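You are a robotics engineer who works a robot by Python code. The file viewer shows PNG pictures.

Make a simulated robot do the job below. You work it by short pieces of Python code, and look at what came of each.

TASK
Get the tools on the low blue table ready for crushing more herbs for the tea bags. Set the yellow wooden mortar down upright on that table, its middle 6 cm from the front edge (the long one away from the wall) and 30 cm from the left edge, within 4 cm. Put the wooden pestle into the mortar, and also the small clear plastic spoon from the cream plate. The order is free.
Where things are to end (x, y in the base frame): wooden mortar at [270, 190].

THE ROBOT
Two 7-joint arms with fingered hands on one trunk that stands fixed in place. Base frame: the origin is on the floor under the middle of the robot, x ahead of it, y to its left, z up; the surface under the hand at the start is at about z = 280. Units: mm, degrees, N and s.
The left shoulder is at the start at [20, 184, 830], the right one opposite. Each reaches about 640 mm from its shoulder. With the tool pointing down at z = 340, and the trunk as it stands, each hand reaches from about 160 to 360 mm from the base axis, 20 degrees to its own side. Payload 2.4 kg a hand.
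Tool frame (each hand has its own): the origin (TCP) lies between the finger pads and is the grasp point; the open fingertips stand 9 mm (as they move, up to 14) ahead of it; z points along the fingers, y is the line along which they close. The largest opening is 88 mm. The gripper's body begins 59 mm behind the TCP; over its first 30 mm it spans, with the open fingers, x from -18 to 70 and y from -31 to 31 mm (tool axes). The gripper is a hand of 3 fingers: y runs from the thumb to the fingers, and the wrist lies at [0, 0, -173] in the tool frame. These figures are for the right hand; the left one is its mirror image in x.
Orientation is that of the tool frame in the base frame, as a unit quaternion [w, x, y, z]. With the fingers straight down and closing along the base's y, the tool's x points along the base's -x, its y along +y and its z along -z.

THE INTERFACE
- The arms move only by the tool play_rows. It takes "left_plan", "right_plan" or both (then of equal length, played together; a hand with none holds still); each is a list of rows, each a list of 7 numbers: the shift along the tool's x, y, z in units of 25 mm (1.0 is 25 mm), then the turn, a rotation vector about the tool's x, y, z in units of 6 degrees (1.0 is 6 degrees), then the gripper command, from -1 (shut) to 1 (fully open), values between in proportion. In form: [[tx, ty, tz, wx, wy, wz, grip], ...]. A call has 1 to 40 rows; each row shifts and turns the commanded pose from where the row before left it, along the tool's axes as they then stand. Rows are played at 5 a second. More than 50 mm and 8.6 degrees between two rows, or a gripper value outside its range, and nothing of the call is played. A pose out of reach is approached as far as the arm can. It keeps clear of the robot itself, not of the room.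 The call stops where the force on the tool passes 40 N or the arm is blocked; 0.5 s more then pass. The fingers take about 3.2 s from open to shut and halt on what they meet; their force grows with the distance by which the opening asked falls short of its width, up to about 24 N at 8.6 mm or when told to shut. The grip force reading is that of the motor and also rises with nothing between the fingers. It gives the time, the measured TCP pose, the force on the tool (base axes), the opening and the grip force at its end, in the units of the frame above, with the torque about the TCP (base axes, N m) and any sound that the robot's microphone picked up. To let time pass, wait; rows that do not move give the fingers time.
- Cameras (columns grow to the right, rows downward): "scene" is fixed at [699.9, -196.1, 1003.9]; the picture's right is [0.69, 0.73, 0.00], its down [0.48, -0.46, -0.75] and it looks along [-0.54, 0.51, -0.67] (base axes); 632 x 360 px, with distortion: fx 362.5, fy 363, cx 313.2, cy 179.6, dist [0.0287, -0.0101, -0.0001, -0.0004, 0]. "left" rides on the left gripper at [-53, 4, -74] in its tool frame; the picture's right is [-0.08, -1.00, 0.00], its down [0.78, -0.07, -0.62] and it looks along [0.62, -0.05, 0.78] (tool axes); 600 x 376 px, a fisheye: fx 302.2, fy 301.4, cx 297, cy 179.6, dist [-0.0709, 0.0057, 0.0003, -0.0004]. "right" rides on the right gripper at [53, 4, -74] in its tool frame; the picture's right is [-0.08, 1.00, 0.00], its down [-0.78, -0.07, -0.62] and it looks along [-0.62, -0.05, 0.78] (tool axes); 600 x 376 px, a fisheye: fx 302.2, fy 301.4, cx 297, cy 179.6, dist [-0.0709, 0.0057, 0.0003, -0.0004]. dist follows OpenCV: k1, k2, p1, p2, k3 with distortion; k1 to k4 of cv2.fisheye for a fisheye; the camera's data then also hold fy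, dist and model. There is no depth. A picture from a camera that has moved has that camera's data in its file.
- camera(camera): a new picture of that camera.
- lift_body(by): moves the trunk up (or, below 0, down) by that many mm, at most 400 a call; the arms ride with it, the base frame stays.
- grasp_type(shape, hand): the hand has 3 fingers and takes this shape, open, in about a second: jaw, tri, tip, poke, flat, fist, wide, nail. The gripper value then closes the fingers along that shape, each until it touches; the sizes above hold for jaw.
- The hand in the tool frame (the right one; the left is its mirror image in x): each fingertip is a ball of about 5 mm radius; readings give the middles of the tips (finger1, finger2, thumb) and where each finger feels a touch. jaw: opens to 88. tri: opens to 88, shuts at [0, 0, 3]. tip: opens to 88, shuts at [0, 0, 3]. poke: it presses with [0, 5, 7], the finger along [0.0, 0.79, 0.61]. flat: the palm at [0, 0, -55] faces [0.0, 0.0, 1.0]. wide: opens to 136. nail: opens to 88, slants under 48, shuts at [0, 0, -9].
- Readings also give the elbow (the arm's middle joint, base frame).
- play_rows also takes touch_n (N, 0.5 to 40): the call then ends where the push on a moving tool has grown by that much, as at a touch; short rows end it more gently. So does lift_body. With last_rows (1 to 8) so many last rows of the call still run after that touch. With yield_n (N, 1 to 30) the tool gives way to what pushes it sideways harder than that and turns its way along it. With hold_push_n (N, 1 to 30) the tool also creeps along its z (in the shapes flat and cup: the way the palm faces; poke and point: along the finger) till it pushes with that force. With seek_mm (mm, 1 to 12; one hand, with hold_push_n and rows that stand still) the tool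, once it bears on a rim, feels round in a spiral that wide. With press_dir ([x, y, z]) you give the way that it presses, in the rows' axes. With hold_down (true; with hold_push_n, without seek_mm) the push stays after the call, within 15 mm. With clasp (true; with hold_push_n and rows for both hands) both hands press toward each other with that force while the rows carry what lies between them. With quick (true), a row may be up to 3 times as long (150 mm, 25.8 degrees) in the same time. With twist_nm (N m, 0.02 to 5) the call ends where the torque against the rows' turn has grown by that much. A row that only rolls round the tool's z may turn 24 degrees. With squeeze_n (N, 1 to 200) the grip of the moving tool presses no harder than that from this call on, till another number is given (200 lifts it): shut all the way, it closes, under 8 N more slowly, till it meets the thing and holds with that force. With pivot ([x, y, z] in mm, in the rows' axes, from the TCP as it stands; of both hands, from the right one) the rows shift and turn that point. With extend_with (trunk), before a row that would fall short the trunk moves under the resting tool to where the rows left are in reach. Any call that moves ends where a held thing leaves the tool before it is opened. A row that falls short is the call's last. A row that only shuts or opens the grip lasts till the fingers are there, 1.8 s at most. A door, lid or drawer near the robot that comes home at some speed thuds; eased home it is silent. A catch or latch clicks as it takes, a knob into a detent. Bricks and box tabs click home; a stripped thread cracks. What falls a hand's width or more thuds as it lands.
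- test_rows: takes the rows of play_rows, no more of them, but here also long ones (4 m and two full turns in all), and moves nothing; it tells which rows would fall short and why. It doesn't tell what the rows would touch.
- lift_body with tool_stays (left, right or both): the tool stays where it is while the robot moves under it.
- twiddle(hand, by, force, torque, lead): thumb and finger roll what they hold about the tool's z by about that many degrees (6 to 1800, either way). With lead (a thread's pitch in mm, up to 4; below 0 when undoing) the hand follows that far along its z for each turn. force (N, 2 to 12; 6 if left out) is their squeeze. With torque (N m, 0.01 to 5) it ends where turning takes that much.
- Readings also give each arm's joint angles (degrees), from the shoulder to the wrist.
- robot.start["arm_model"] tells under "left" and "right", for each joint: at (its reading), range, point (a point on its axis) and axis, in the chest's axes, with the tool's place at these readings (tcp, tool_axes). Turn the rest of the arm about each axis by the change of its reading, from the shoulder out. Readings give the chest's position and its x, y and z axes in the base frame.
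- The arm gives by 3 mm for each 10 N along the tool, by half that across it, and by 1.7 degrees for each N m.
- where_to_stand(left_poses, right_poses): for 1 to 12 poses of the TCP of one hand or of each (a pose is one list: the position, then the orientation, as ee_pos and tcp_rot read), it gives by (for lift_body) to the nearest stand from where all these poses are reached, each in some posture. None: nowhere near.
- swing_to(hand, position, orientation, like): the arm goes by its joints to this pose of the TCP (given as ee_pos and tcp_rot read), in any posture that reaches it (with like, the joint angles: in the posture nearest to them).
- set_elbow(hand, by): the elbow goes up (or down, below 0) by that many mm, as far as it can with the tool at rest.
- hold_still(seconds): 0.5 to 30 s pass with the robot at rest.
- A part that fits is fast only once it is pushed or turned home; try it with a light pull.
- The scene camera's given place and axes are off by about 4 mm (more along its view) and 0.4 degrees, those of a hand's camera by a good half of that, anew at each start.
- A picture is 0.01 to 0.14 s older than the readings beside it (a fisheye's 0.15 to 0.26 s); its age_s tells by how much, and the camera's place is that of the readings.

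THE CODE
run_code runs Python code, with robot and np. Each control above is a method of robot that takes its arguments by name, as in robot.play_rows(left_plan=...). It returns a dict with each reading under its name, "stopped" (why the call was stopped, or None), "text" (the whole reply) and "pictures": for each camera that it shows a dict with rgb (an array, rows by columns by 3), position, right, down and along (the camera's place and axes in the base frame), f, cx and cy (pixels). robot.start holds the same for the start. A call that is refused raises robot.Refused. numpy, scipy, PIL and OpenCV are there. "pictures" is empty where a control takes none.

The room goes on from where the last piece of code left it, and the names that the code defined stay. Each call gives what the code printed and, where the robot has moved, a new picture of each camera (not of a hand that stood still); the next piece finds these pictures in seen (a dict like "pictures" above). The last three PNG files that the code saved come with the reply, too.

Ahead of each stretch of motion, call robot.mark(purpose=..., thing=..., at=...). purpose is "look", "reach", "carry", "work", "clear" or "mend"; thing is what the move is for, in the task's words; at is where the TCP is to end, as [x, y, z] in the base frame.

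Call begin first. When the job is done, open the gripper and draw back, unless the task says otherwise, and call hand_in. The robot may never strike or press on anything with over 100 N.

Request:
begin()

```text
The code runs in /workdir/runs/start0.
clock: 0.0
left_ee_pos: [109.2, 451.2, 664.1]
left_tcp_rot: [0.0, -0.001, 1.0, 0.001]
left_ft_force: [0.8, -0.1, -0.1]
left_ft_torque: [-0.03, -0.02, 0.03]
left_gripper_width: 87.9
left_grip_force: 0.1
left_shape: jaw
left_fingertips: [[-7.9, 49.2, 3.1], [7.8, 49.4, 3.4], [-0.7, -49.9, 2.3]]
left_joint angles: [145.7, 23.9, -72.4, 118.2, 45.1, -38.0, -20.5]
left_elbow: [145.6, 303.0, 999.2]
right_ee_pos: [322.9, 42.9, 589.4]
right_tcp_rot: [0.0, -0.002, 1.0, 0.0]
right_ft_force: [-0.2, 0.4, 0.1]
right_ft_torque: [-0.02, -0.01, 0.0]
right_gripper_width: 88.1
right_grip_force: 0.1
right_shape: jaw
right_fingertips: [[8.7, 48.5, 4.1], [-7.3, 49.1, 3.4], [-0.3, -50.5, 3.0]]
right_joint angles: [110.1, -11.5, 45.1, 80.8, -54.3, -49.5, -19.5]
right_elbow: [242.4, -117.0, 893.1]
trunk travel left (down, up): [-43.0, 787.0]
chest position: [-0.8, -0.3, 832.7]
chest axes: [[1.0, 0.0004, -0.0002], [-0.0004, 1.0, -0.0002], [0.0002, 0.0002, 1.0]]
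at 0 s; pictures: scene, right, left
```

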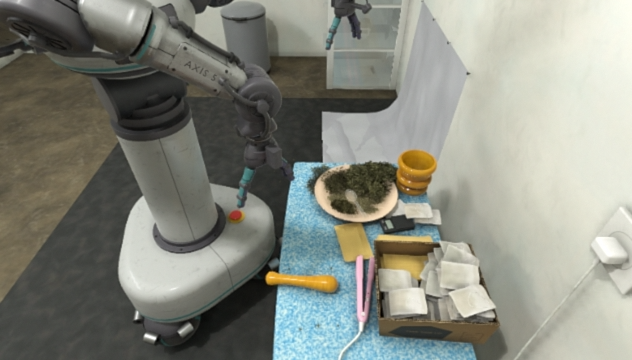

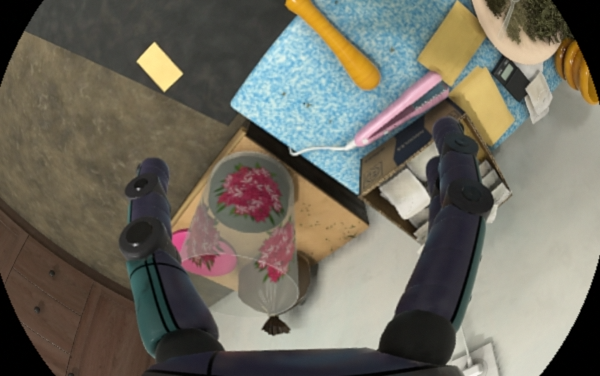

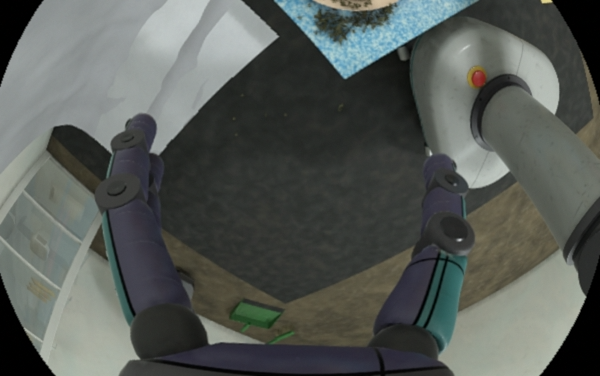

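```python
import cv2, os
from PIL import Image
from scipy.spatial.transform import Rotation as R
print(robot.start.keys())
P=robot.start['pictures']
for k,v in P.items():
    print(k,{a:b for a,b in v.items() if a!='rgb'})
print(robot.start['arm_model'])
def up(pic,box,s,name):
    im=Image.fromarray(pic['rgb']).crop(box)
    im=im.resize((im.width*s,im.height*s),Image.BICUBIC); im.save(name)
up(P['scene'],(250,130,520,360),5,'a.png')
up(P['right'],(220,0,600,250),3,'b.png')
up(P['scene'],(300,140,450,240),8,'c.png')
print(os.listdir('.'))
```

```text
dict_keys(['stopped', 'text', 'clock', 'left_ee_pos', 'left_tcp_rot', 'left_ft_force', 'left_ft_torque', 'left_gripper_width', 'left_grip_force', 'left_shape', 'left_fingertips', 'left_joint angles', 'left_elbow', 'right_ee_pos', 'right_tcp_rot', 'right_ft_force', 'right_ft_torque', 'right_gripper_width', 'right_grip_force', 'right_shape', 'right_fingertips', 'right_joint angles', 'right_elbow', 'trunk travel left (down, up)', 'chest position', 'chest axes', 'pictures', 'arm_model'])
scene {'position': array([ 699.9, -196.1, 1003.9]), 'right': array([0.6862, 0.7274, 0.    ]), 'down': array([ 0.4842, -0.4567, -0.7463]), 'along': array([-0.5429,  0.5121, -0.6656]), 'f': 362.5, 'cx': 313.2, 'cy': 179.6, 'fy': 363.0, 'dist': array([ 0.0287, -0.0101, -0.0001, -0.0004,  0.    ]), 'model': 'radial', 'age_s': 0.036}
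right {'position': array([270.1,  47. , 663.8]), 'right': array([0.0834, 0.9965, 0.0015]), 'down': array([ 0.7786, -0.0661,  0.624 ]), 'along': array([ 0.6219, -0.051 , -0.7814]), 'f': 302.2, 'cx': 297.0, 'cy': 179.6, 'fy': 301.4, 'dist': array([-0.0709,  0.0057,  0.0003, -0.0004]), 'model': 'fisheye', 'age_s': 0.205}
left {'position': array([162.1, 456.8, 738.6]), 'right': array([ 8.270e-02, -9.966e-01, -1.000e-04]), 'down': array([-0.7807, -0.0648,  0.6215]), 'along': array([-0.6194, -0.0514, -0.7835]), 'f': 302.2, 'cx': 297.0, 'cy': 179.6, 'fy': 301.4, 'dist': array([-0.0709,  0.0057,  0.0003, -0.0004]), 'model': 'fisheye', 'age_s': 0.218}
{'left': {'at': [145.68, 23.91, -72.42, 118.16, 45.13, -38.02, -20.5], 'range': [[-66.0, 170.0], [-23.0, 147.0], [-147.0, 147.0], [2.0, 144.0], [-164.0, 164.0], [-115.0, 115.0], [-172.0, 172.0]], 'point': [[19.8, 123.0, -2.7], [19.8, 184.2, -2.7], [56.8, 213.3, 51.5], [143.9, 303.9, 165.1], [141.0, 364.9, 120.8], [108.6, 451.5, 2.6], [108.7, 451.5, -52.4]], 'axis': [[0.0, -1.0, -0.0002], [-0.826, -0.0001, 0.5636], [-0.5153, -0.4052, -0.7552], [-0.8565, 0.276, 0.4363], [0.2153, -0.5772, 0.7877], [0.9367, 0.3501, 0.0005], [-0.0004, -0.0003, 1.0]], 'slides': [False, False, False, False, False, False, False], 'tcp': [108.7, 451.6, -170.5], 'tool_axes': [[-1.0, 0.0002, -0.0004], [0.0002, 1.0, 0.0003], [0.0004, 0.0003, -1.0]]}, 'right': {'at': [110.09, -11.54, 45.09, 80.84, -54.26, -49.48, -19.54], 'range': [[-66.0, 170.0], [-23.0, 147.0], [-147.0, 147.0], [2.0, 144.0], [-164.0, 164.0], [-115.0, 115.0], [-172.0, 172.0]], 'point': [[19.8, -123.3, -2.8], [19.8, -184.5, -2.8], [85.8, -170.1, 21.4], [242.8, -118.4, 59.1], [284.1, -65.5, 25.0], [322.4, 42.1, -72.5], [322.5, 42.2, -127.5]], 'axis': [[0.0, -1.0, -0.0002], [0.3438, 0.0002, -0.9391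], [0.9201, 0.1999, 0.3369], [-0.376, 0.6917, 0.6166], [0.2547, 0.717, -0.6489], [0.9428, -0.3334, 0.0017], [0.002, 0.0005, -1.0]], 'slides': [False, False, False, False, False, False, False], 'tcp': [322.7, 42.2, -245.5], 'tool_axes': [[-1.0, -0.0011, -0.002], [-0.0011, 1.0, 0.0005], [0.002, 0.0005, -1.0]]}}
['now.json', '.link', '.new', 'a.png', '.mark', 'c.png', '.shown', 'printed.txt', 'pics', 'b.png']
at 0 s; pictures: a.png, b.png, c.png
```

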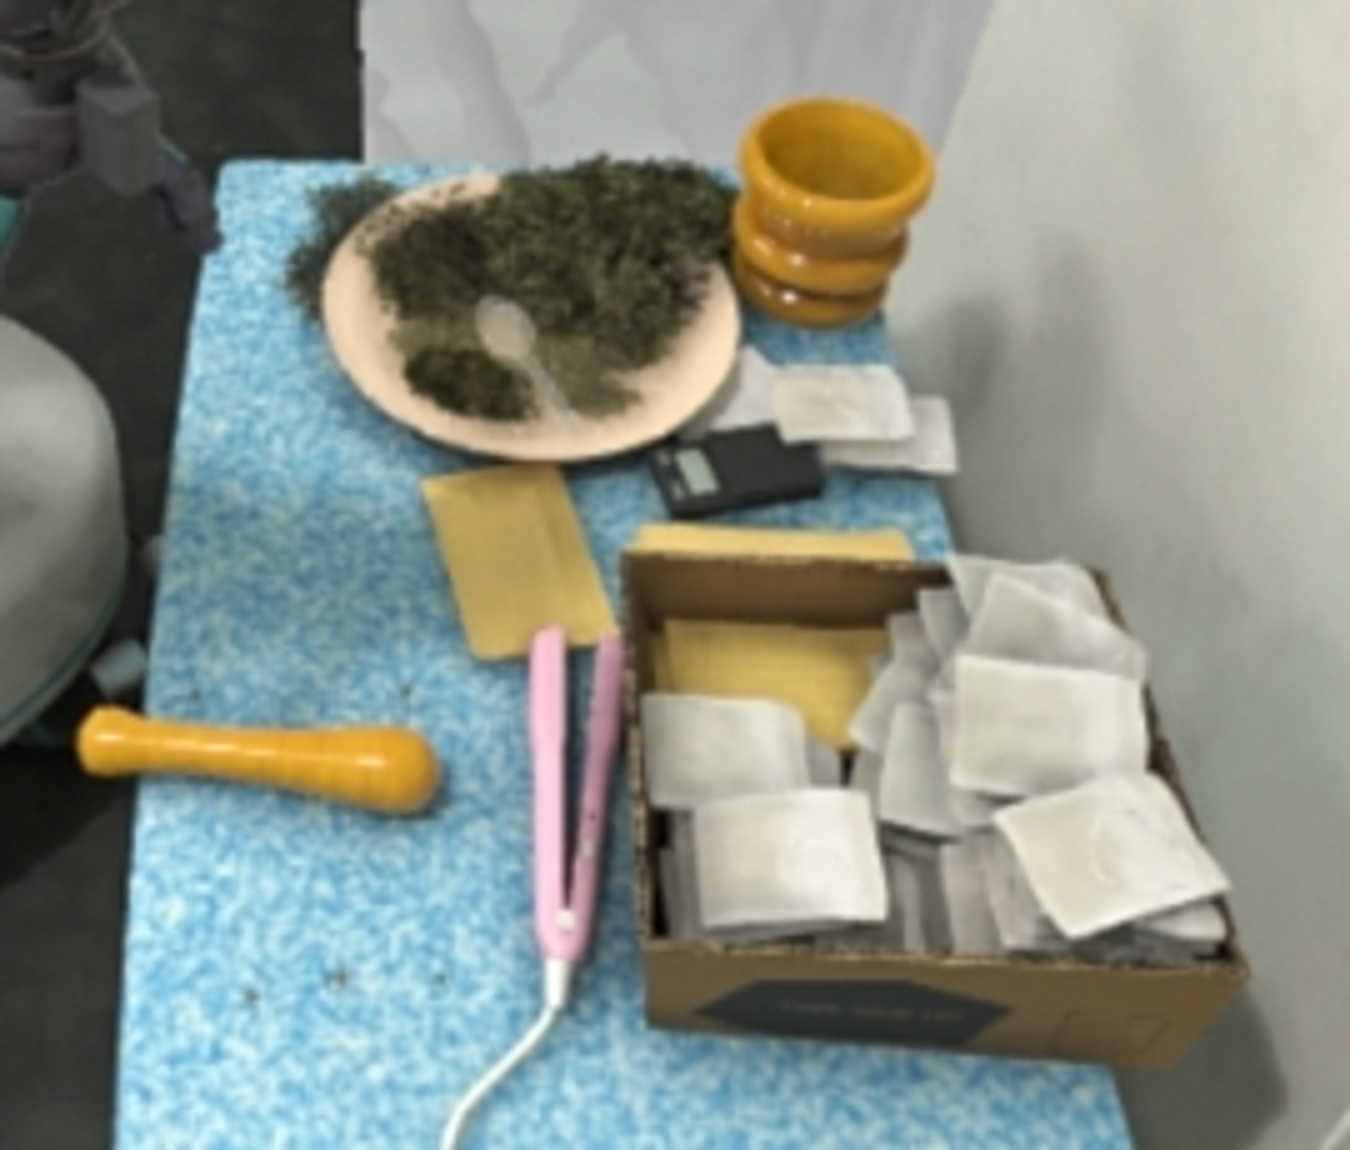

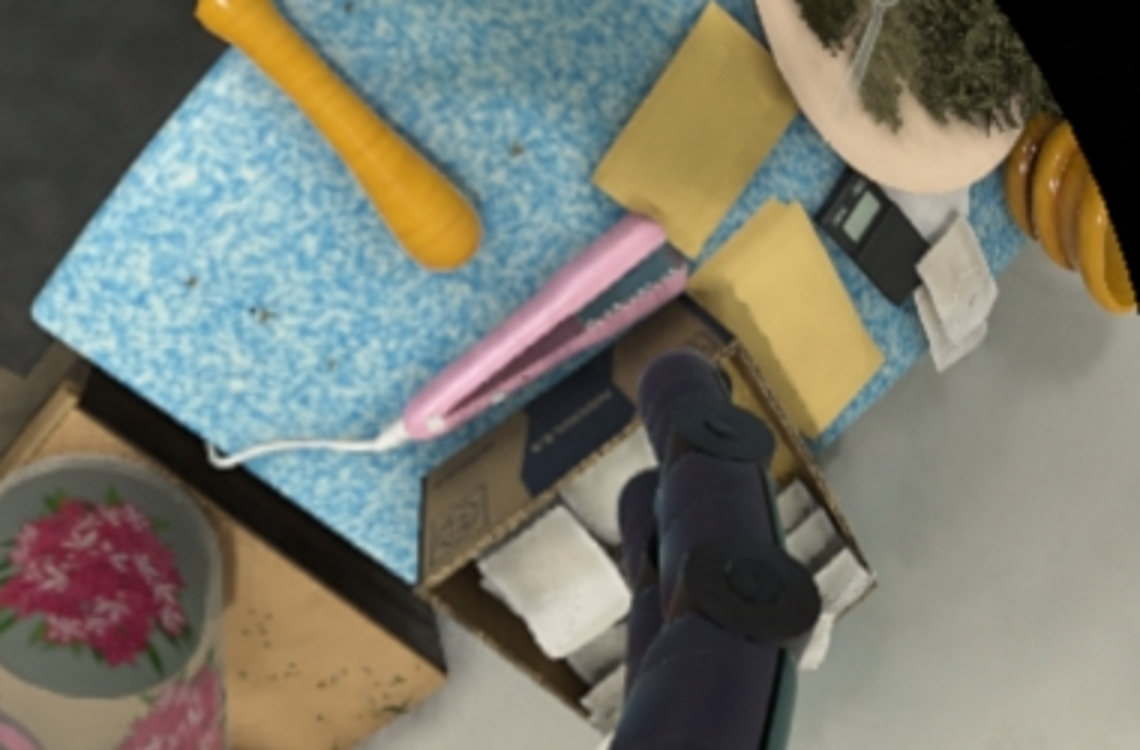

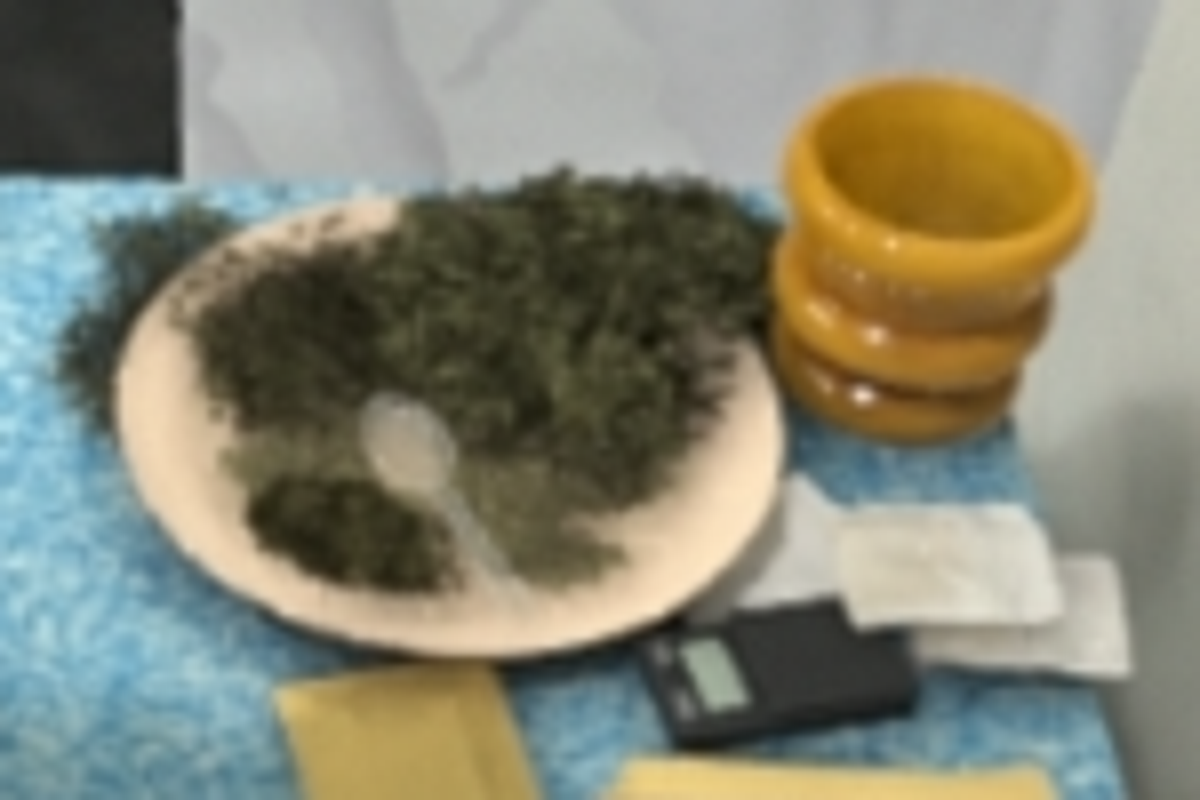

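```python
np.set_printoptions(precision=1,suppress=True)
def KD(p): return np.array([[p['f'],0,p['cx']],[0,p['fy'],p['cy']],[0,0,1.]]),np.array(p['dist'],float)
def AX(p): return np.array([p['right'],p['down'],p['along']]).T
def ray(p,u,v):
    K,D=KD(p); pt=np.array([[[u,v]]],float)
    n=(cv2.fisheye.undistortPoints(pt,K,D) if p['model']=='fisheye' else cv2.undistortPoints(pt,K,D))[0,0]
    d=AX(p)@np.array([n[0],n[1],1]); return np.array(p['position'],float),d/np.linalg.norm(d)
def onz(p,u,v,z):
    o,d=ray(p,u,v); return o+d*(z-o[2])/d[2]
def proj(p,X):
    X=np.atleast_2d(np.array(X,float)); K,D=KD(p); c=(X-p['position'])@AX(p)
    if p['model']=='fisheye':
        r=np.hypot(c[:,0],c[:,1]); th=np.arctan2(r,c[:,2]); td=th*(1+D[0]*th**2+D[1]*th**4+D[2]*th**6+D[3]*th**8)
        s=td/np.maximum(r,1e-9); return np.c_[K[0,0]*c[:,0]*s+K[0,2],K[1,1]*c[:,1]*s+K[1,2]]
    return cv2.projectPoints(c.reshape(-1,1,3),np.zeros(3),np.zeros(3),K,D)[0].reshape(-1,2)
def tri(*obs):
    A=np.zeros((3,3));b=np.zeros(3);rs=[]
    for p,u,v in obs:
        o,d=ray(p,u,v);M=np.eye(3)-np.outer(d,d);A+=M;b+=M@o;rs.append((o,M))
    X=np.linalg.solve(A,b);return X,[round(float(np.linalg.norm(M@(X-o))),1) for o,M in rs]
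def ortho(p,z,x0,x1,y0,y1,s,name=None,grid=50):
    # picture: up = +x, left = +y
    xs=np.arange(x1,x0,-1/s); ys=np.arange(y1,y0,-1/s)
    Xg,Yg=np.meshgrid(xs,ys,indexing='ij')
    uv=proj(p,np.c_[Xg.ravel(),Yg.ravel(),np.full(Xg.size,z)]).astype(np.float32)
    im=cv2.remap(p['rgb'],uv[:,0].reshape(Xg.shape),uv[:,1].reshape(Xg.shape),cv2.INTER_CUBIC).copy()
    if grid:
      for x in range(int(np.ceil(x0/grid))*grid,x1,grid):
        r=int((x1-x)*s);cv2.line(im,(0,r),(im.shape[1],r),(255,0,0),1);cv2.putText(im,str(x),(2,r-2),0,.45,(255,255,0),1)
      for y in range(int(np.ceil(y0/grid))*grid,y1,grid):
        c=int((y1-y)*s);cv2.line(im,(c,0),(c,im.shape[0]),(255,0,0),1);cv2.putText(im,str(y),(c+2,12),0,.45,(255,255,0),1)
    if name: Image.fromarray(im).save(name)
    return im
S0,R0,L0=P['scene'],P['right'],P['left']
sa=lambda u,v:(S0,250+(u+.5)/5-.5,130+(v+.5)/5-.5)
rb=lambda u,v:(R0,220+(u+.5)/3-.5,(v+.5)/3-.5)
sc=lambda u,v:(S0,300+(u+.5)/8-.5,140+(v+.5)/8-.5)
print('env corner',tri(sa(422,483),rb(712,3)))
print('env corner2',tri(sa(475,659),rb(594,180)))
print('speck',tri(sa(340,978),rb(262,316)),tri(sa(252,995),rb(191,281)),tri(sa(406,690),rb(517,149)))
print('table corner',tri(sa(221,160),(L0,345,79)))
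print('spoon tip',tri(sc(530,605),rb(843,108)))
print('pestle',tri(sa(400,768),rb(443,230)),tri(sa(105,742),rb(232,5)))
ortho(S0,280,50,650,-250,600,1.3,'a.png');ortho(R0,280,50,650,-250,600,1.3,'b.png')
```

```text
env corner (array([283. , 267.6, 283.7]), [4.1, 4.1])
env corner2 (array([377.9, 205.6, 287.5]), [3.7, 3.7])
speck (array([444.1,  51.3, 286. ]), [5.0, 5.0]) (array([424.1,  20.8, 285.4]), [4.9, 4.9]) (array([365.8, 169.8, 284.6]), [5.1, 5.1])
table corner (array([ 13.7, 368.4, 288.5]), [0.7, 0.7])
spoon tip (array([322.1, 346.3, 295.3]), [5.6, 5.6])
pestle (array([399.6, 131.5, 300.7]), [4.5, 4.5]) (array([296.4,  48.4, 296. ]), [3.4, 3.4])
at 0 s; pictures: a.png, b.png
```

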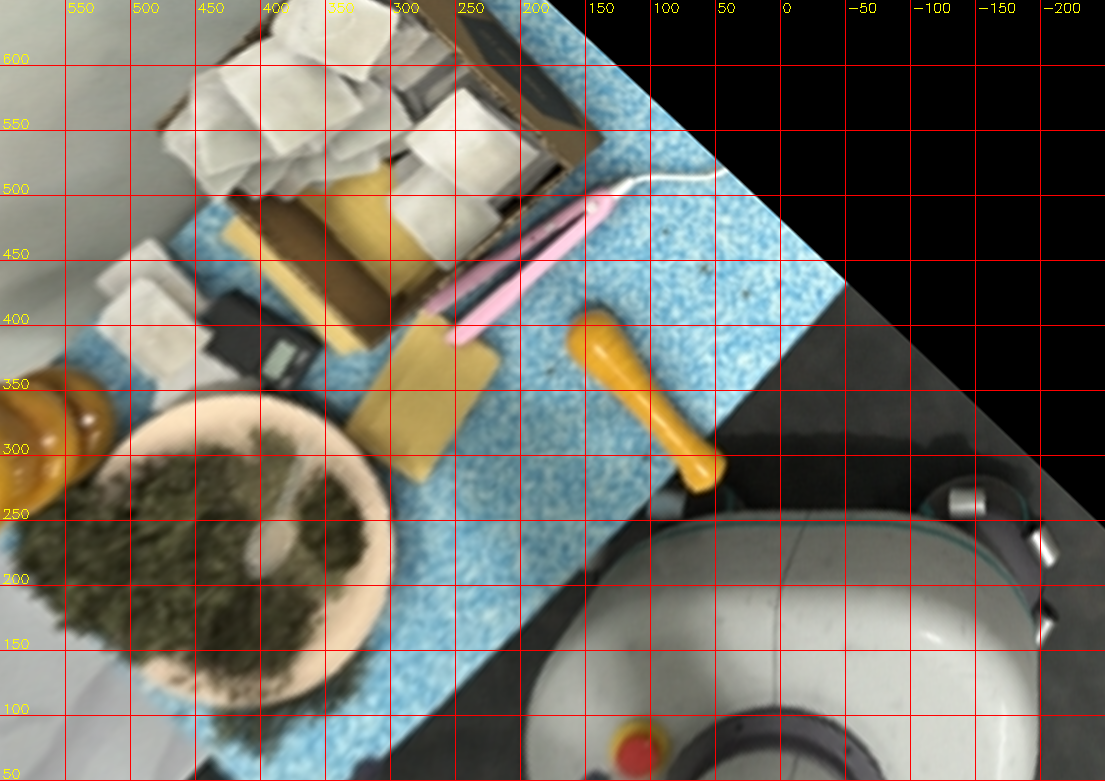

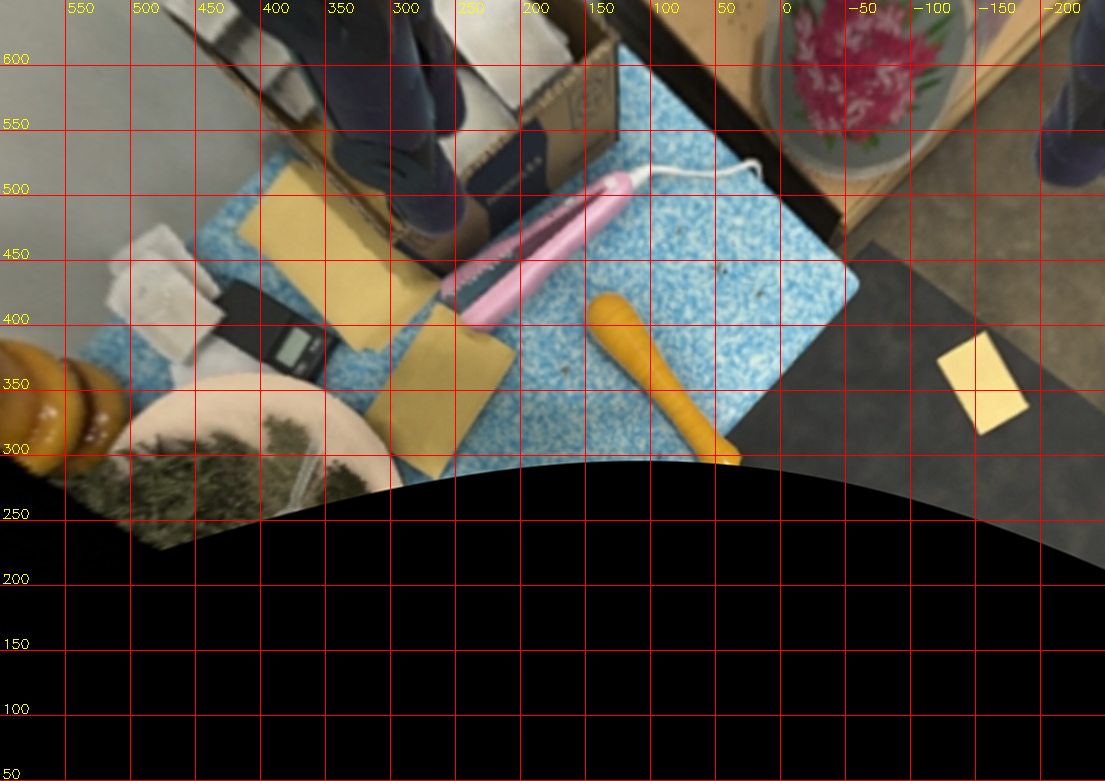

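```python
ims=[robot.camera(camera='scene')['pictures']['scene']['rgb'].astype(float) for i in range(6)]
Sa=dict(S0);Sa['rgb']=np.mean(ims,0).round().astype(np.uint8)
up(Sa,(385,140,450,205),16,'a.png')
ims=[robot.camera(camera='right')['pictures']['right']['rgb'].astype(float) for i in range(6)]
Ra=dict(R0);Ra['rgb']=np.mean(ims,0).round().astype(np.uint8)
up(Ra,(470,0,600,130),8,'b.png')
up(Sa,(330,180,380,230),20,'c.png')
```

```text
at 0 s; pictures: a.png, b.png, c.png
```

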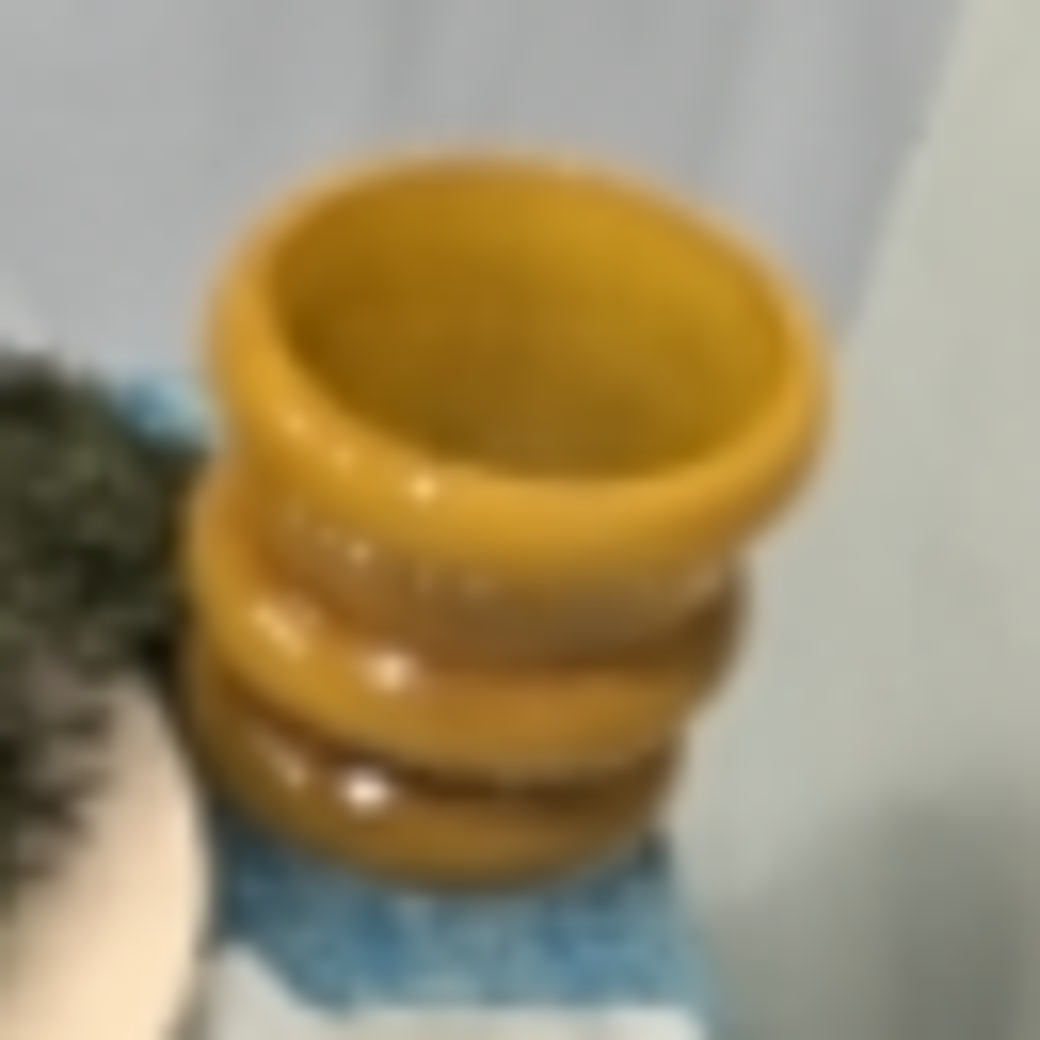

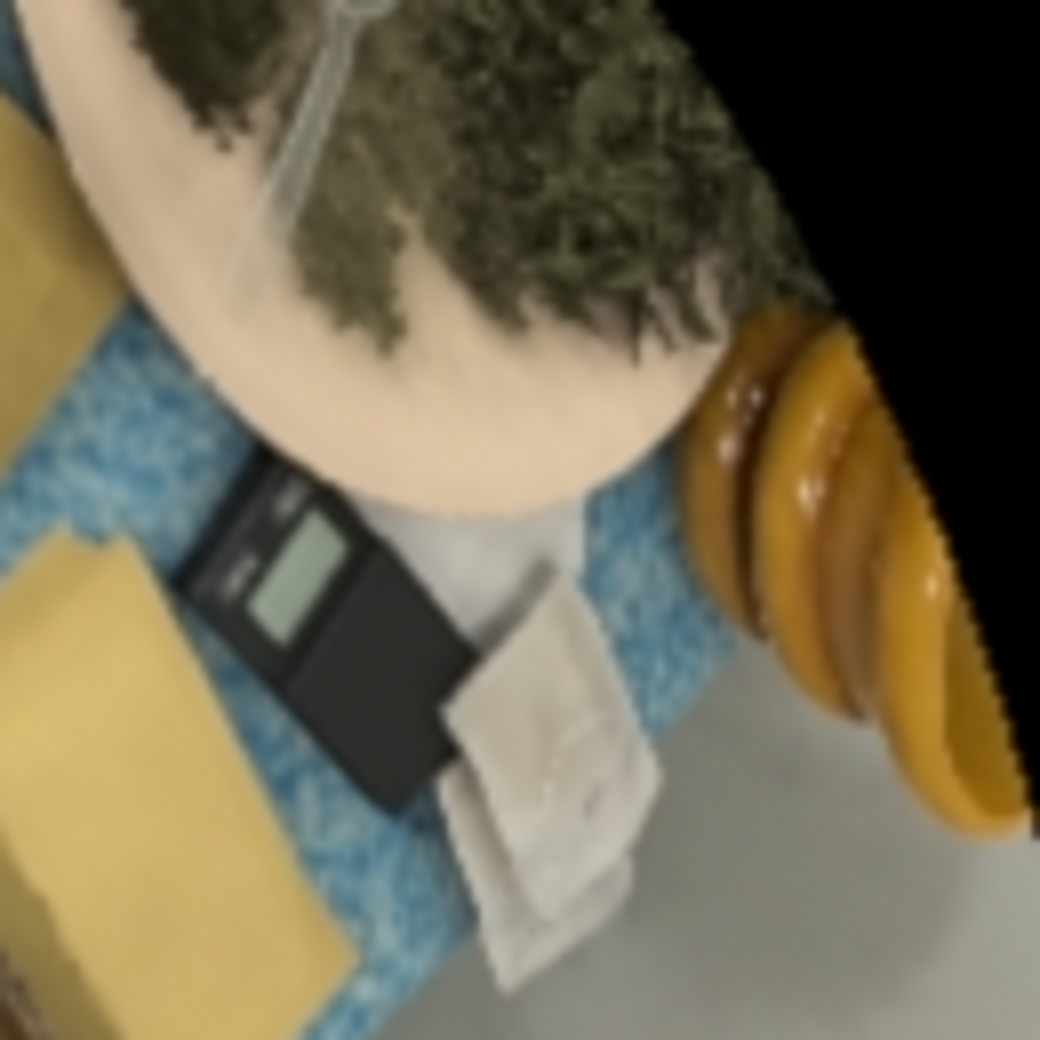

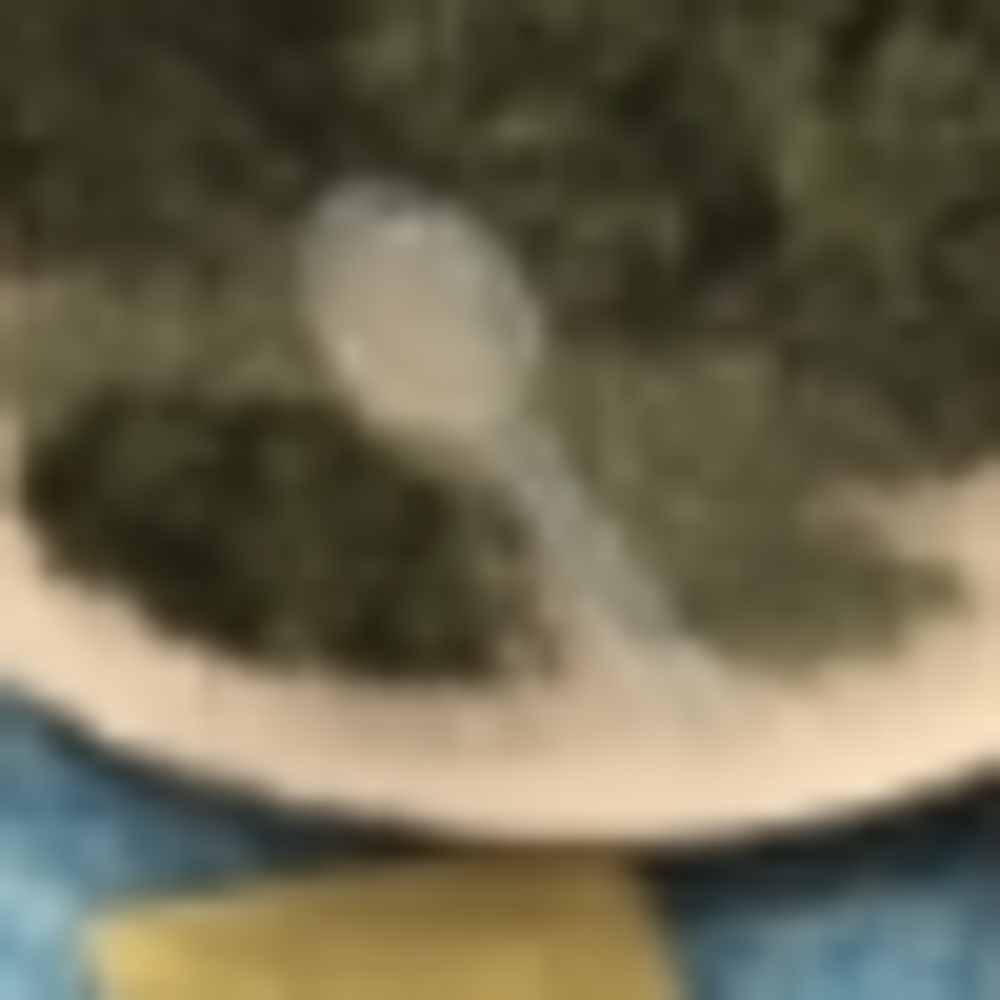

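```python
from scipy.optimize import least_squares
def crop(p,x0,y0,s): return lambda u,v:(p,x0+(u+.5)/s-.5,y0+(v+.5)/s-.5)
def fitc(pts):
    pts=np.array(pts)[:,:2];c=pts.mean(0)
    r=least_squares(lambda q:np.linalg.norm(pts-q[:2],axis=1)-q[2],[*c,40]);return r.x,np.abs(r.fun).max().round(1)
m=crop(Sa,385,140,16)
inner=[(268,290),(300,360),(380,435),(480,470),(590,482),(690,465),(760,420),(790,355),(750,270),(660,205),(560,175),(460,168),(350,195),(290,240)]
outer=[(205,340),(235,265),(330,180),(470,148),(620,172),(750,240),(825,360),(825,440),(780,520),(660,575),(540,585),(400,550),(280,480)]
foot=[(190,720),(240,810),(330,868),(460,895),(580,875),(660,820),(685,740)]
for z in (360,370,380,390,400):
    print(z,fitc([onz(*m(*q),z) for q in inner]),fitc([onz(*m(*q),z-7) for q in outer]))
for z in (283,290): print(z,fitc([onz(*m(*q),z) for q in foot]))
m2=crop(Ra,470,0,8)
for z in (370,380,390): print([onz(*m2(*q),z) for q in [(950,620),(945,720),(975,795),(1015,815)]])
print([onz(*m2(*q),288) for q in [(740,320),(690,420),(680,500),(710,590),(755,638)]])
# plate
pl=[(118,400),(140,490),(240,590),(360,642),(500,660),(650,625),(760,520),(785,430),(755,345),(360,197),(240,232),(150,305)]
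for z in (295,305,315):print('plate',z,fitc([onz(*sc(*q),z) for q in pl]),fitc([onz(*m2(*q),z) for q in [(18,10),(60,160),(135,295),(260,435),(370,500),(480,520),(590,495),(680,425),(730,345)]]))
s=crop(Sa,330,180,20)
for z in (290,300): print('spoon',[onz(*s(*q),z) for q in [(345,185),(415,310),(505,440),(700,715)]])
print('spoon R',[onz(*m2(*q),295) for q in [(350,20),(240,300)]])
print('table back edge',onz(*sa(890,335),283),onz(*sa(950,540),283),onz(*sa(1125,1120),283))
print('front edge',onz(*sa(221,162),283),onz(*sa(150,660),283),onz(*sa(115,1120),283), 'left',onz(*sa(730,170),283))
up(Sa,(300,0,632,360),3,'a.png')
```

```text
360 (array([315.8, 573.6,  44.7]), np.float64(0.9)) (array([316.8, 571.4,  58.1]), np.float64(5.1))
370 (array([321.8, 561.6,  44. ]), np.float64(0.9)) (array([322.7, 559.7,  57.2]), np.float64(5.1))
380 (array([327.7, 549.6,  43.3]), np.float64(0.9)) (array([328.6, 547.9,  56.3]), np.float64(5.0))
390 (array([333.7, 537.7,  42.6]), np.float64(0.9)) (array([334.5, 536.1,  55.4]), np.float64(4.9))
400 (array([339.7, 525.7,  41.9]), np.float64(0.9)) (array([340.3, 524.3,  54.5]), np.float64(4.8))
283 (array([326.5, 552.5,  44.7]), np.float64(1.0))
290 (array([330.2, 545.3,  44.3]), np.float64(1.0))
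[array([333.5, 510. , 370. ]), array([355.9, 517. , 370. ]), array([371.1, 540.7, 370. ]), array([373.3, 565. , 370. ])]
[array([331.4, 494.3, 380. ]), array([353. , 501.1, 380. ]), array([367.7, 523.9, 380. ]), array([369.7, 547.4, 380. ])]
[array([329.2, 478.5, 390. ]), array([350.1, 485.1, 390. ]), array([364.2, 507.1, 390. ]), array([366.2, 529.8, 390. ])]
[array([295.2, 510.7, 288. ]), array([323.9, 494.3, 288. ]), array([343.8, 494.6, 288. ]), array([363.6, 513.4, 288. ]), array([372.6, 537.5, 288. ])]
plate 295 (array([237.3, 405.8, 118.3]), np.float64(2.3)) (array([240.8, 395.1, 120.5]), np.float64(1.0))
plate 305 (array([243.8, 397.3, 116.7]), np.float64(2.3)) (array([241.6, 385.7, 117.2]), np.float64(1.0))
plate 315 (array([250.4, 388.8, 115. ]), np.float64(2.2)) (array([242.4, 376.2, 113.9]), np.float64(1.0))
spoon [array([212.7, 396.2, 290. ]), array([237. , 384.5, 290. ]), array([262.9, 374.4, 290. ]), array([315.1, 354.8, 290. ])]
spoon [array([219.5, 388. , 300. ]), array([243.5, 376.3, 300. ]), array([269. , 366.4, 300. ]), array([320.5, 347.1, 300. ])]
spoon R [array([260.9, 363.2, 295. ]), array([324.4, 337.4, 295. ])]
table back edge [386.8 544.7 283. ] [490.9 440.  283. ] [692.6 239.4 283. ]
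front edge [  9.2 371.2 283. ] [270.1  99.4 283. ] [425.6 -45.3 283. ] left [234.6 598.4 283. ]
at 0 s; pictures: a.png
```

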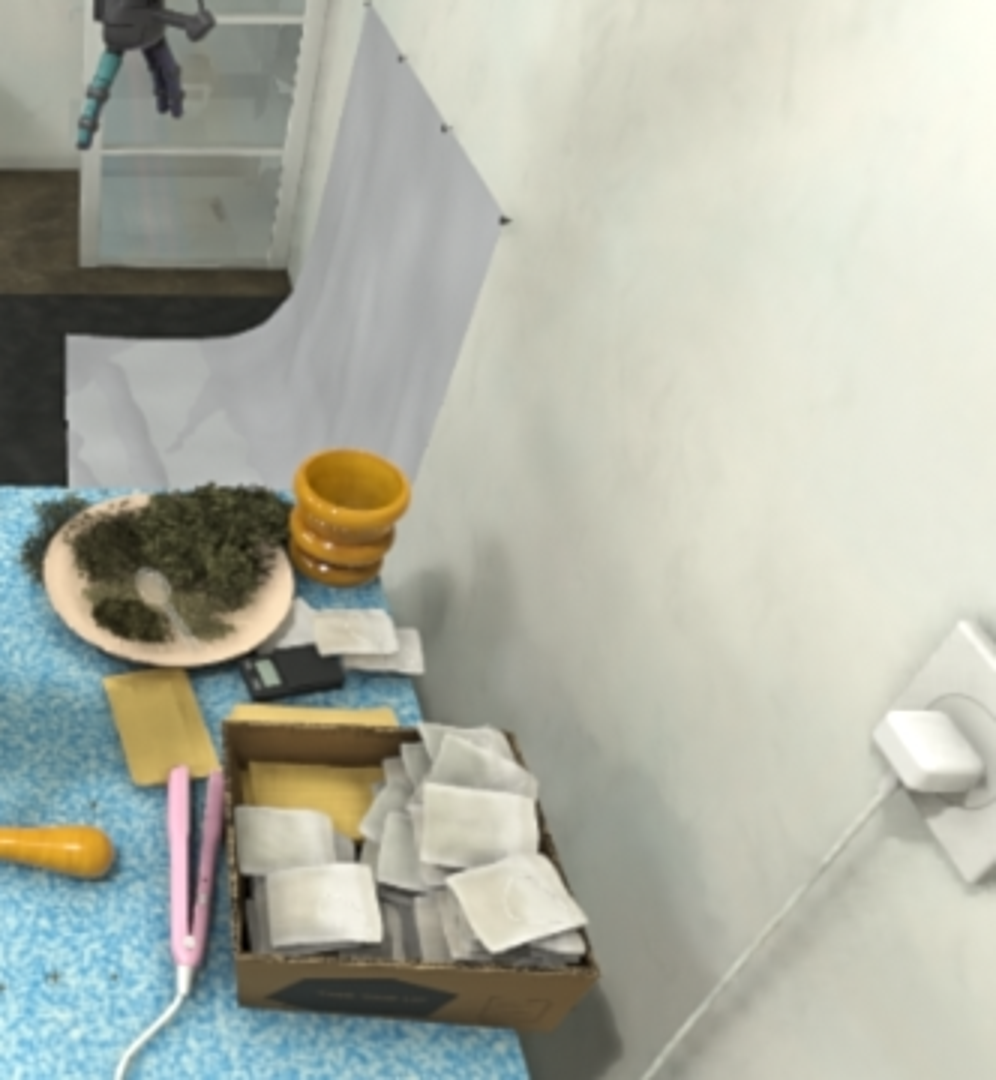

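```python
from scipy.spatial.transform import Slerp, RotationSpline
from scipy.interpolate import CubicSpline, PchipInterpolator
Z=np.array([0,0,1.])
def q2R(q): return R.from_quat([q[1],q[2],q[3],q[0]])
def R2q(r): q=r.as_quat(); return [float(q[3]),float(q[0]),float(q[1]),float(q[2])]
def frame(y,z):
    z=np.array(z,float);z/=np.linalg.norm(z);y=np.array(y,float);y-=z*(y@z);y/=np.linalg.norm(y)
    return R.from_matrix(np.array([np.cross(y,z),y,z]).T)
def hd(a): return np.array([np.cos(np.radians(a)),np.sin(np.radians(a)),0])
def rimR(az,th):
    u=hd(az);t=np.radians(th);return frame(np.cos(t)*u+np.sin(t)*Z,np.sin(t)*u-np.cos(t)*Z)
G=lambda w:float(np.clip(-1+2*w/88,-1,1))
st=robot.start
def pose(h='left'): return np.array(st[h+'_ee_pos'],float),q2R(st[h+'_tcp_rot'])
def path(wps,v=35,w=7,n=None,ease=True):
    # wps: list of (pos,rot,grip), first = the start
    ps=np.array([a[0] for a in wps],float);rs=R.concatenate([a[1] for a in wps]);gs=[a[2] for a in wps]
    d=[max(np.linalg.norm(ps[i+1]-ps[i])/v,np.degrees((rs[i].inv()*rs[i+1]).magnitude())/w,1e-3) for i in range(len(ps)-1)]
    T=np.r_[0,np.cumsum(d)]
    if n is None: n=max(1,int(np.ceil(T[-1]))+(2 if ease else 0))
    sp=np.ones(n)
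    if ease and n>=5: sp[[0,-1]]=.35;sp[[1,-2]]=.7
    ts=np.minimum(np.cumsum(sp)/sp.sum()*T[-1],T[-1])
    P_=PchipInterpolator(T,ps)(ts);R_=Slerp(T,rs)(ts);G_=np.interp(ts,T,gs)
    return [(P_[i],R_[i],G_[i]) for i in range(n)]
def rows(p,r,seq):
    out=[]
    for P_,R_,g in seq:
        out.append([*(r.inv().apply(P_-p)/25),*(np.degrees((r.inv()*R_).as_rotvec())/6),float(g)]);p,r=P_,R_
    return [[float(x) for x in o] for o in out]
def show(h='left'):
    print('stopped',st['stopped'],'t',st['clock'])
    for k in ('ee_pos','tcp_rot','ft_force','ft_torque','gripper_width','grip_force','fingertips','joint angles','elbow'): print(' ',k,st[h+'_'+k])
    print(' ',{k:v for k,v in st.items() if 'touch' in k or 'sound' in k or 'mean' in k},st['trunk travel left (down, up)'])
print('wall',onz(S0,396.7,96.7,0), tri((S0,300+965/3,622/3),(R0,491,343)))
for th in (10,15,20,25,30):
    print(th,robot.where_to_stand(left_poses=[[299,508,362,*R2q(rimR(49,th))]])['text'])
a=hd(39)
for th in (20,30,40):
    t=np.radians(th);r=frame(np.cross(Z,a),np.sin(t)*a-np.cos(t)*Z)
    print('pestle',th,robot.where_to_stand(left_poses=[[345,85,297,*R2q(r)]])['text'],robot.where_to_stand(right_poses=[[345,85,297,*R2q(r)]])['text'])
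print('spoon',robot.where_to_stand(left_poses=[[290,352,287,*R2q(rimR(68,0))]])['text'])
```

```text
wall [-303.7 1390.3    0. ] (array([743.1, 368.4, 588.1]), [34.9, 34.9])
10 by: None
15 by: None
20 by: None
25 by: None
30 by: None
pestle 20 by: None by: None
pestle 30 by: None by: None
pestle 40 by: None by: None
spoon by: None
at 0 s; pictures: scene
```

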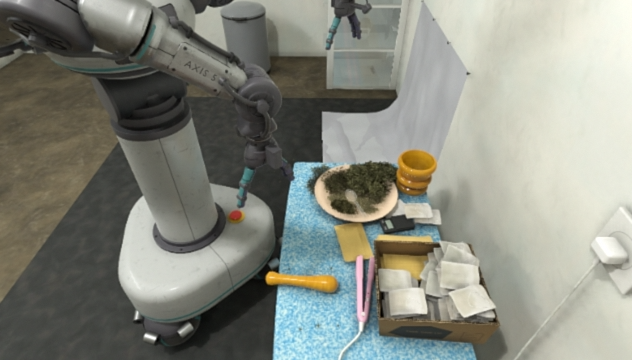

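```python
def test(seq,h='left'):
    p,r=pose(h);return robot.test_rows(**{h+'_plan':rows(p,r,seq)})['text']
for th in (10,15,20,25,30):
    print(th,test([(np.array([299,508,362+43.]),rimR(49,th),0)]))
for th in (20,30,40):
    t=np.radians(th);r=frame(np.cross(Z,a),np.sin(t)*a-np.cos(t)*Z)
    print('pestle',th,test([(np.array([250,250,450.]),r,0),(np.array([345,85,297+43.]),r,0)]))
for th in (30,40,50):
    t=np.radians(th);r=frame(np.cross(Z,a),np.sin(t)*a-np.cos(t)*Z)
    print('pestle R',th,test([(np.array([335,78,297+43.]),r,0)],'right'))
print('spoon',test([(np.array([290,352,287+43.]),rimR(68,0),0)]))
```

```text
10 left hand would fall short: row 1 (row 1: the arm is stretched; short by 12.0 mm and 1.0 degrees; no clear posture reaches the last pose from here; it does with the tool turned by [23.0, -20.0, 0.0] degrees about the base axes; with extend_with the robot looks for a place from which the rows are in reach)
left fingertips at the last pose, as now bent (base frame): [[337.0, 539.0, 410.0], [325.0, 550.0, 410.0], [267.0, 471.0, 393.0]]
15 every row is in reach
left fingertips at the last pose, as now bent (base frame): [[336.0, 539.0, 414.0], [324.0, 549.0, 414.0], [268.0, 472.0, 388.0]]
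20 every row is in reach
left fingertips at the last pose, as now bent (base frame): [[336.0, 538.0, 418.0], [324.0, 548.0, 418.0], [269.0, 473.0, 384.0]]
25 every row is in reach
left fingertips at the last pose, as now bent (base frame): [[335.0, 537.0, 422.0], [323.0, 547.0, 422.0], [270.0, 474.0, 380.0]]
30 every row is in reach
left fingertips at the last pose, as now bent (base frame): [[334.0, 535.0, 426.0], [322.0, 546.0, 426.0], [271.0, 476.0, 377.0]]
pestle 20 every row is in reach
left fingertips at the last pose, as now bent (base frame): [[320.0, 128.0, 340.0], [308.0, 118.0, 334.0], [376.0, 46.0, 337.0]]
pestle 30 left hand would fall short: row 2 (row 2: joint 1, 2 at its end (1 is at the shoulder); short by 203.0 mm and 0.0 degrees; another posture of the arm reaches the last pose; with extend_with the robot looks for a place from which the rows are in reach)
left fingertips at the last pose, as now bent (base frame): [[320.0, 128.0, 341.0], [309.0, 119.0, 333.0], [376.0, 46.0, 337.0]]
pestle 40 left hand would fall short: row 2 (row 2: joint 1, 2 at its end (1 is at the shoulder); short by 200.0 mm and 0.0 degrees; another posture of the arm reaches the last pose; with extend_with the robot looks for a place from which the rows are in reach)
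left fingertips at the last pose, as now bent (base frame): [[319.0, 128.0, 343.0], [310.0, 120.0, 333.0], [377.0, 47.0, 338.0]]
pestle R 30 right hand would fall short: row 1 (row 1: the arm would meet the robot's body; short by 12.0 mm and 2.0 degrees; no clear posture reaches the last pose from here; with extend_with the robot looks for a place from which the rows are in reach)
right fingertips at the last pose, as now bent (base frame): [[301.0, 113.0, 332.0], [312.0, 121.0, 340.0], [368.0, 40.0, 337.0]]
pestle R 40 right hand would fall short: row 1 (row 1: joint 2, 5 at its end (1 is at the shoulder); short by 11.0 mm and 3.0 degrees; no clear posture reaches the last pose from here; with extend_with the robot looks for a place from which the rows are in reach)
right fingertips at the last pose, as now bent (base frame): [[302.0, 113.0, 331.0], [311.0, 121.0, 341.0], [368.0, 40.0, 337.0]]
pestle R 50 right hand would fall short: row 1 (row 1: joint 5 at its end (1 is at the shoulder); short by 62.0 mm and 16.0 degrees; no clear posture reaches the last pose from here; with extend_with the robot looks for a place from which the rows are in reach)
right fingertips at the last pose, as now bent (base frame): [[303.0, 114.0, 330.0], [311.0, 121.0, 343.0], [369.0, 40.0, 337.0]]
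spoon every row is in reach
left fingertips at the last pose, as now bent (base frame): [[315.0, 394.0, 326.0], [301.0, 400.0, 326.0], [271.0, 305.0, 327.0]]
at 0 s; pictures: scene
```

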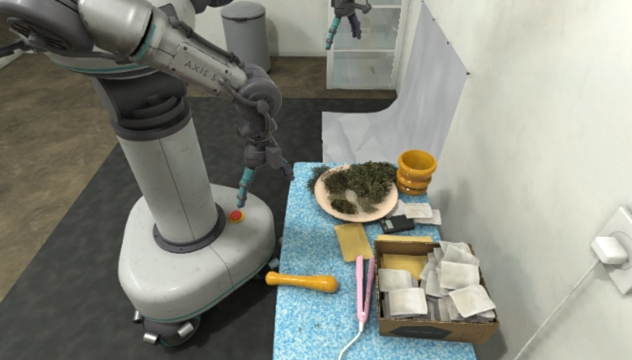

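```python
u=hd(49);Rm=rimR(49,18);gp=np.array([299,508,362.])
pre=gp+75*Z-15*u
robot.mark(purpose='reach',thing='wooden mortar',at=gp.tolist())
st=robot.lift_body(by=-43);show()
p,r=pose()
seq=path([(p,r,1),(pre,Rm,G(44))],v=35)
print(test(seq))
def play(seq,h='left',**k):
    global st
    p,r=pose(h);st=robot.play_rows(**{h+'_plan':rows(p,r,seq)},**k);show(h);return st
if 'every row' in test(seq): play(seq)
```

```text
stopped None t 1.2
  ee_pos [109.7, 451.5, 621.5]
  tcp_rot [0.0, -0.001, 1.0, 0.001]
  ft_force [-0.2, -1.2, -0.4]
  ft_torque [0.01, 0.02, 0.03]
  gripper_width 87.9
  grip_force 0.1
  fingertips [[-7.9, 49.2, 3.1], [7.8, 49.4, 3.4], [-0.7, -49.9, 2.3]]
  joint angles [145.6, 23.9, -72.3, 118.2, 45.2, -38.0, -20.5]
  elbow [142.0, 300.8, 954.6]
  {} [0.0, 830.0]
every row is in reach
left fingertips at the last pose, as now bent (base frame): [[326.0, 527.0, 448.0], [314.0, 537.0, 448.0], [258.0, 461.0, 418.0]]
stopped None t 4.3
  ee_pos [286.7, 495.6, 435.6]
  tcp_rot [0.053, 0.346, 0.925, 0.144]
  ft_force [-1.0, 0.2, 0.5]
  ft_torque [0.0, 0.01, -0.01]
  gripper_width 43.3
  grip_force 0.0
  fingertips [[-8.3, 27.0, 2.8], [7.7, 26.7, 3.4], [-0.1, -28.5, 1.1]]
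  joint angles [98.4, 44.5, -13.3, 71.6, 41.0, -8.9, -35.2]
  elbow [189.5, 353.5, 785.7]
  {} [0.0, 830.0]
at 4 s; pictures: scene, right, left
```

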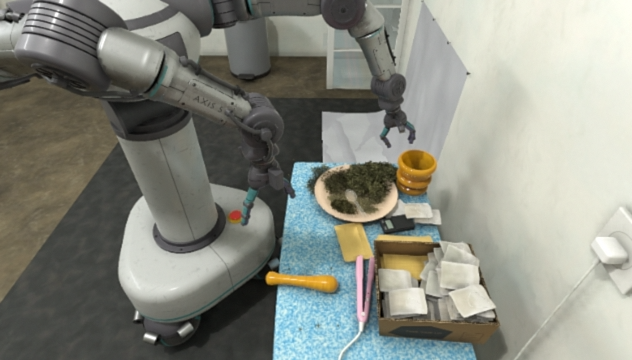

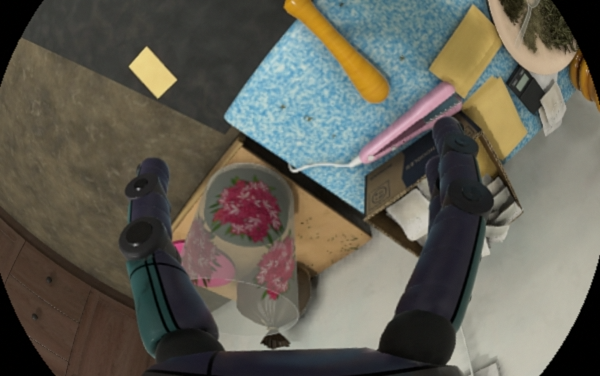

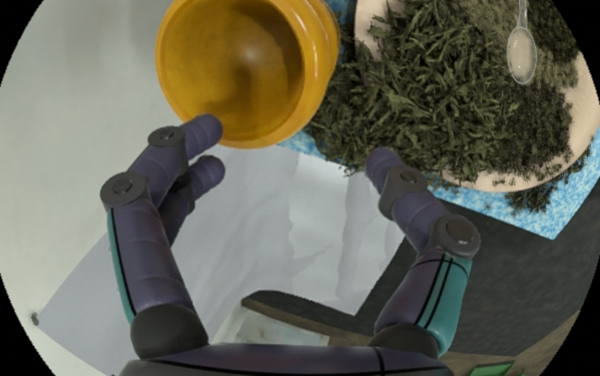

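```python
def snap(c,n=4):
    ps=[robot.camera(camera=c)['pictures'][c] for i in range(n)]
    o=dict(ps[-1]);o['rgb']=np.mean([p['rgb'].astype(float) for p in ps],0).round().astype(np.uint8);return o
L1,S1,R1=snap('left'),snap('scene'),snap('right');st1=st
up(L1,(140,0,380,170),5,'a.png');up(L1,(460,0,600,120),8,'b.png');up(S1,(365,90,445,200),10,'c.png')
print(L1['position'])
p,r=pose();tips=p+r.apply(st['left_fingertips']);print(tips,proj(L1,tips),(proj(S1,tips)-[365,90]+.5)*10)
```

```text
[314.  447.7 508.1]
[[310.4 510.2 441.1]
 [298.3 520.6 440.5]
 [269.2 475.3 425.9]] [[211.5 127.4]
 [216.3 168.7]
 [387.4 165.4]] [[431.6 551.2]
 [416.5 517.2]
 [214.1 584.4]]
at 4 s; pictures: a.png, b.png, c.png
```

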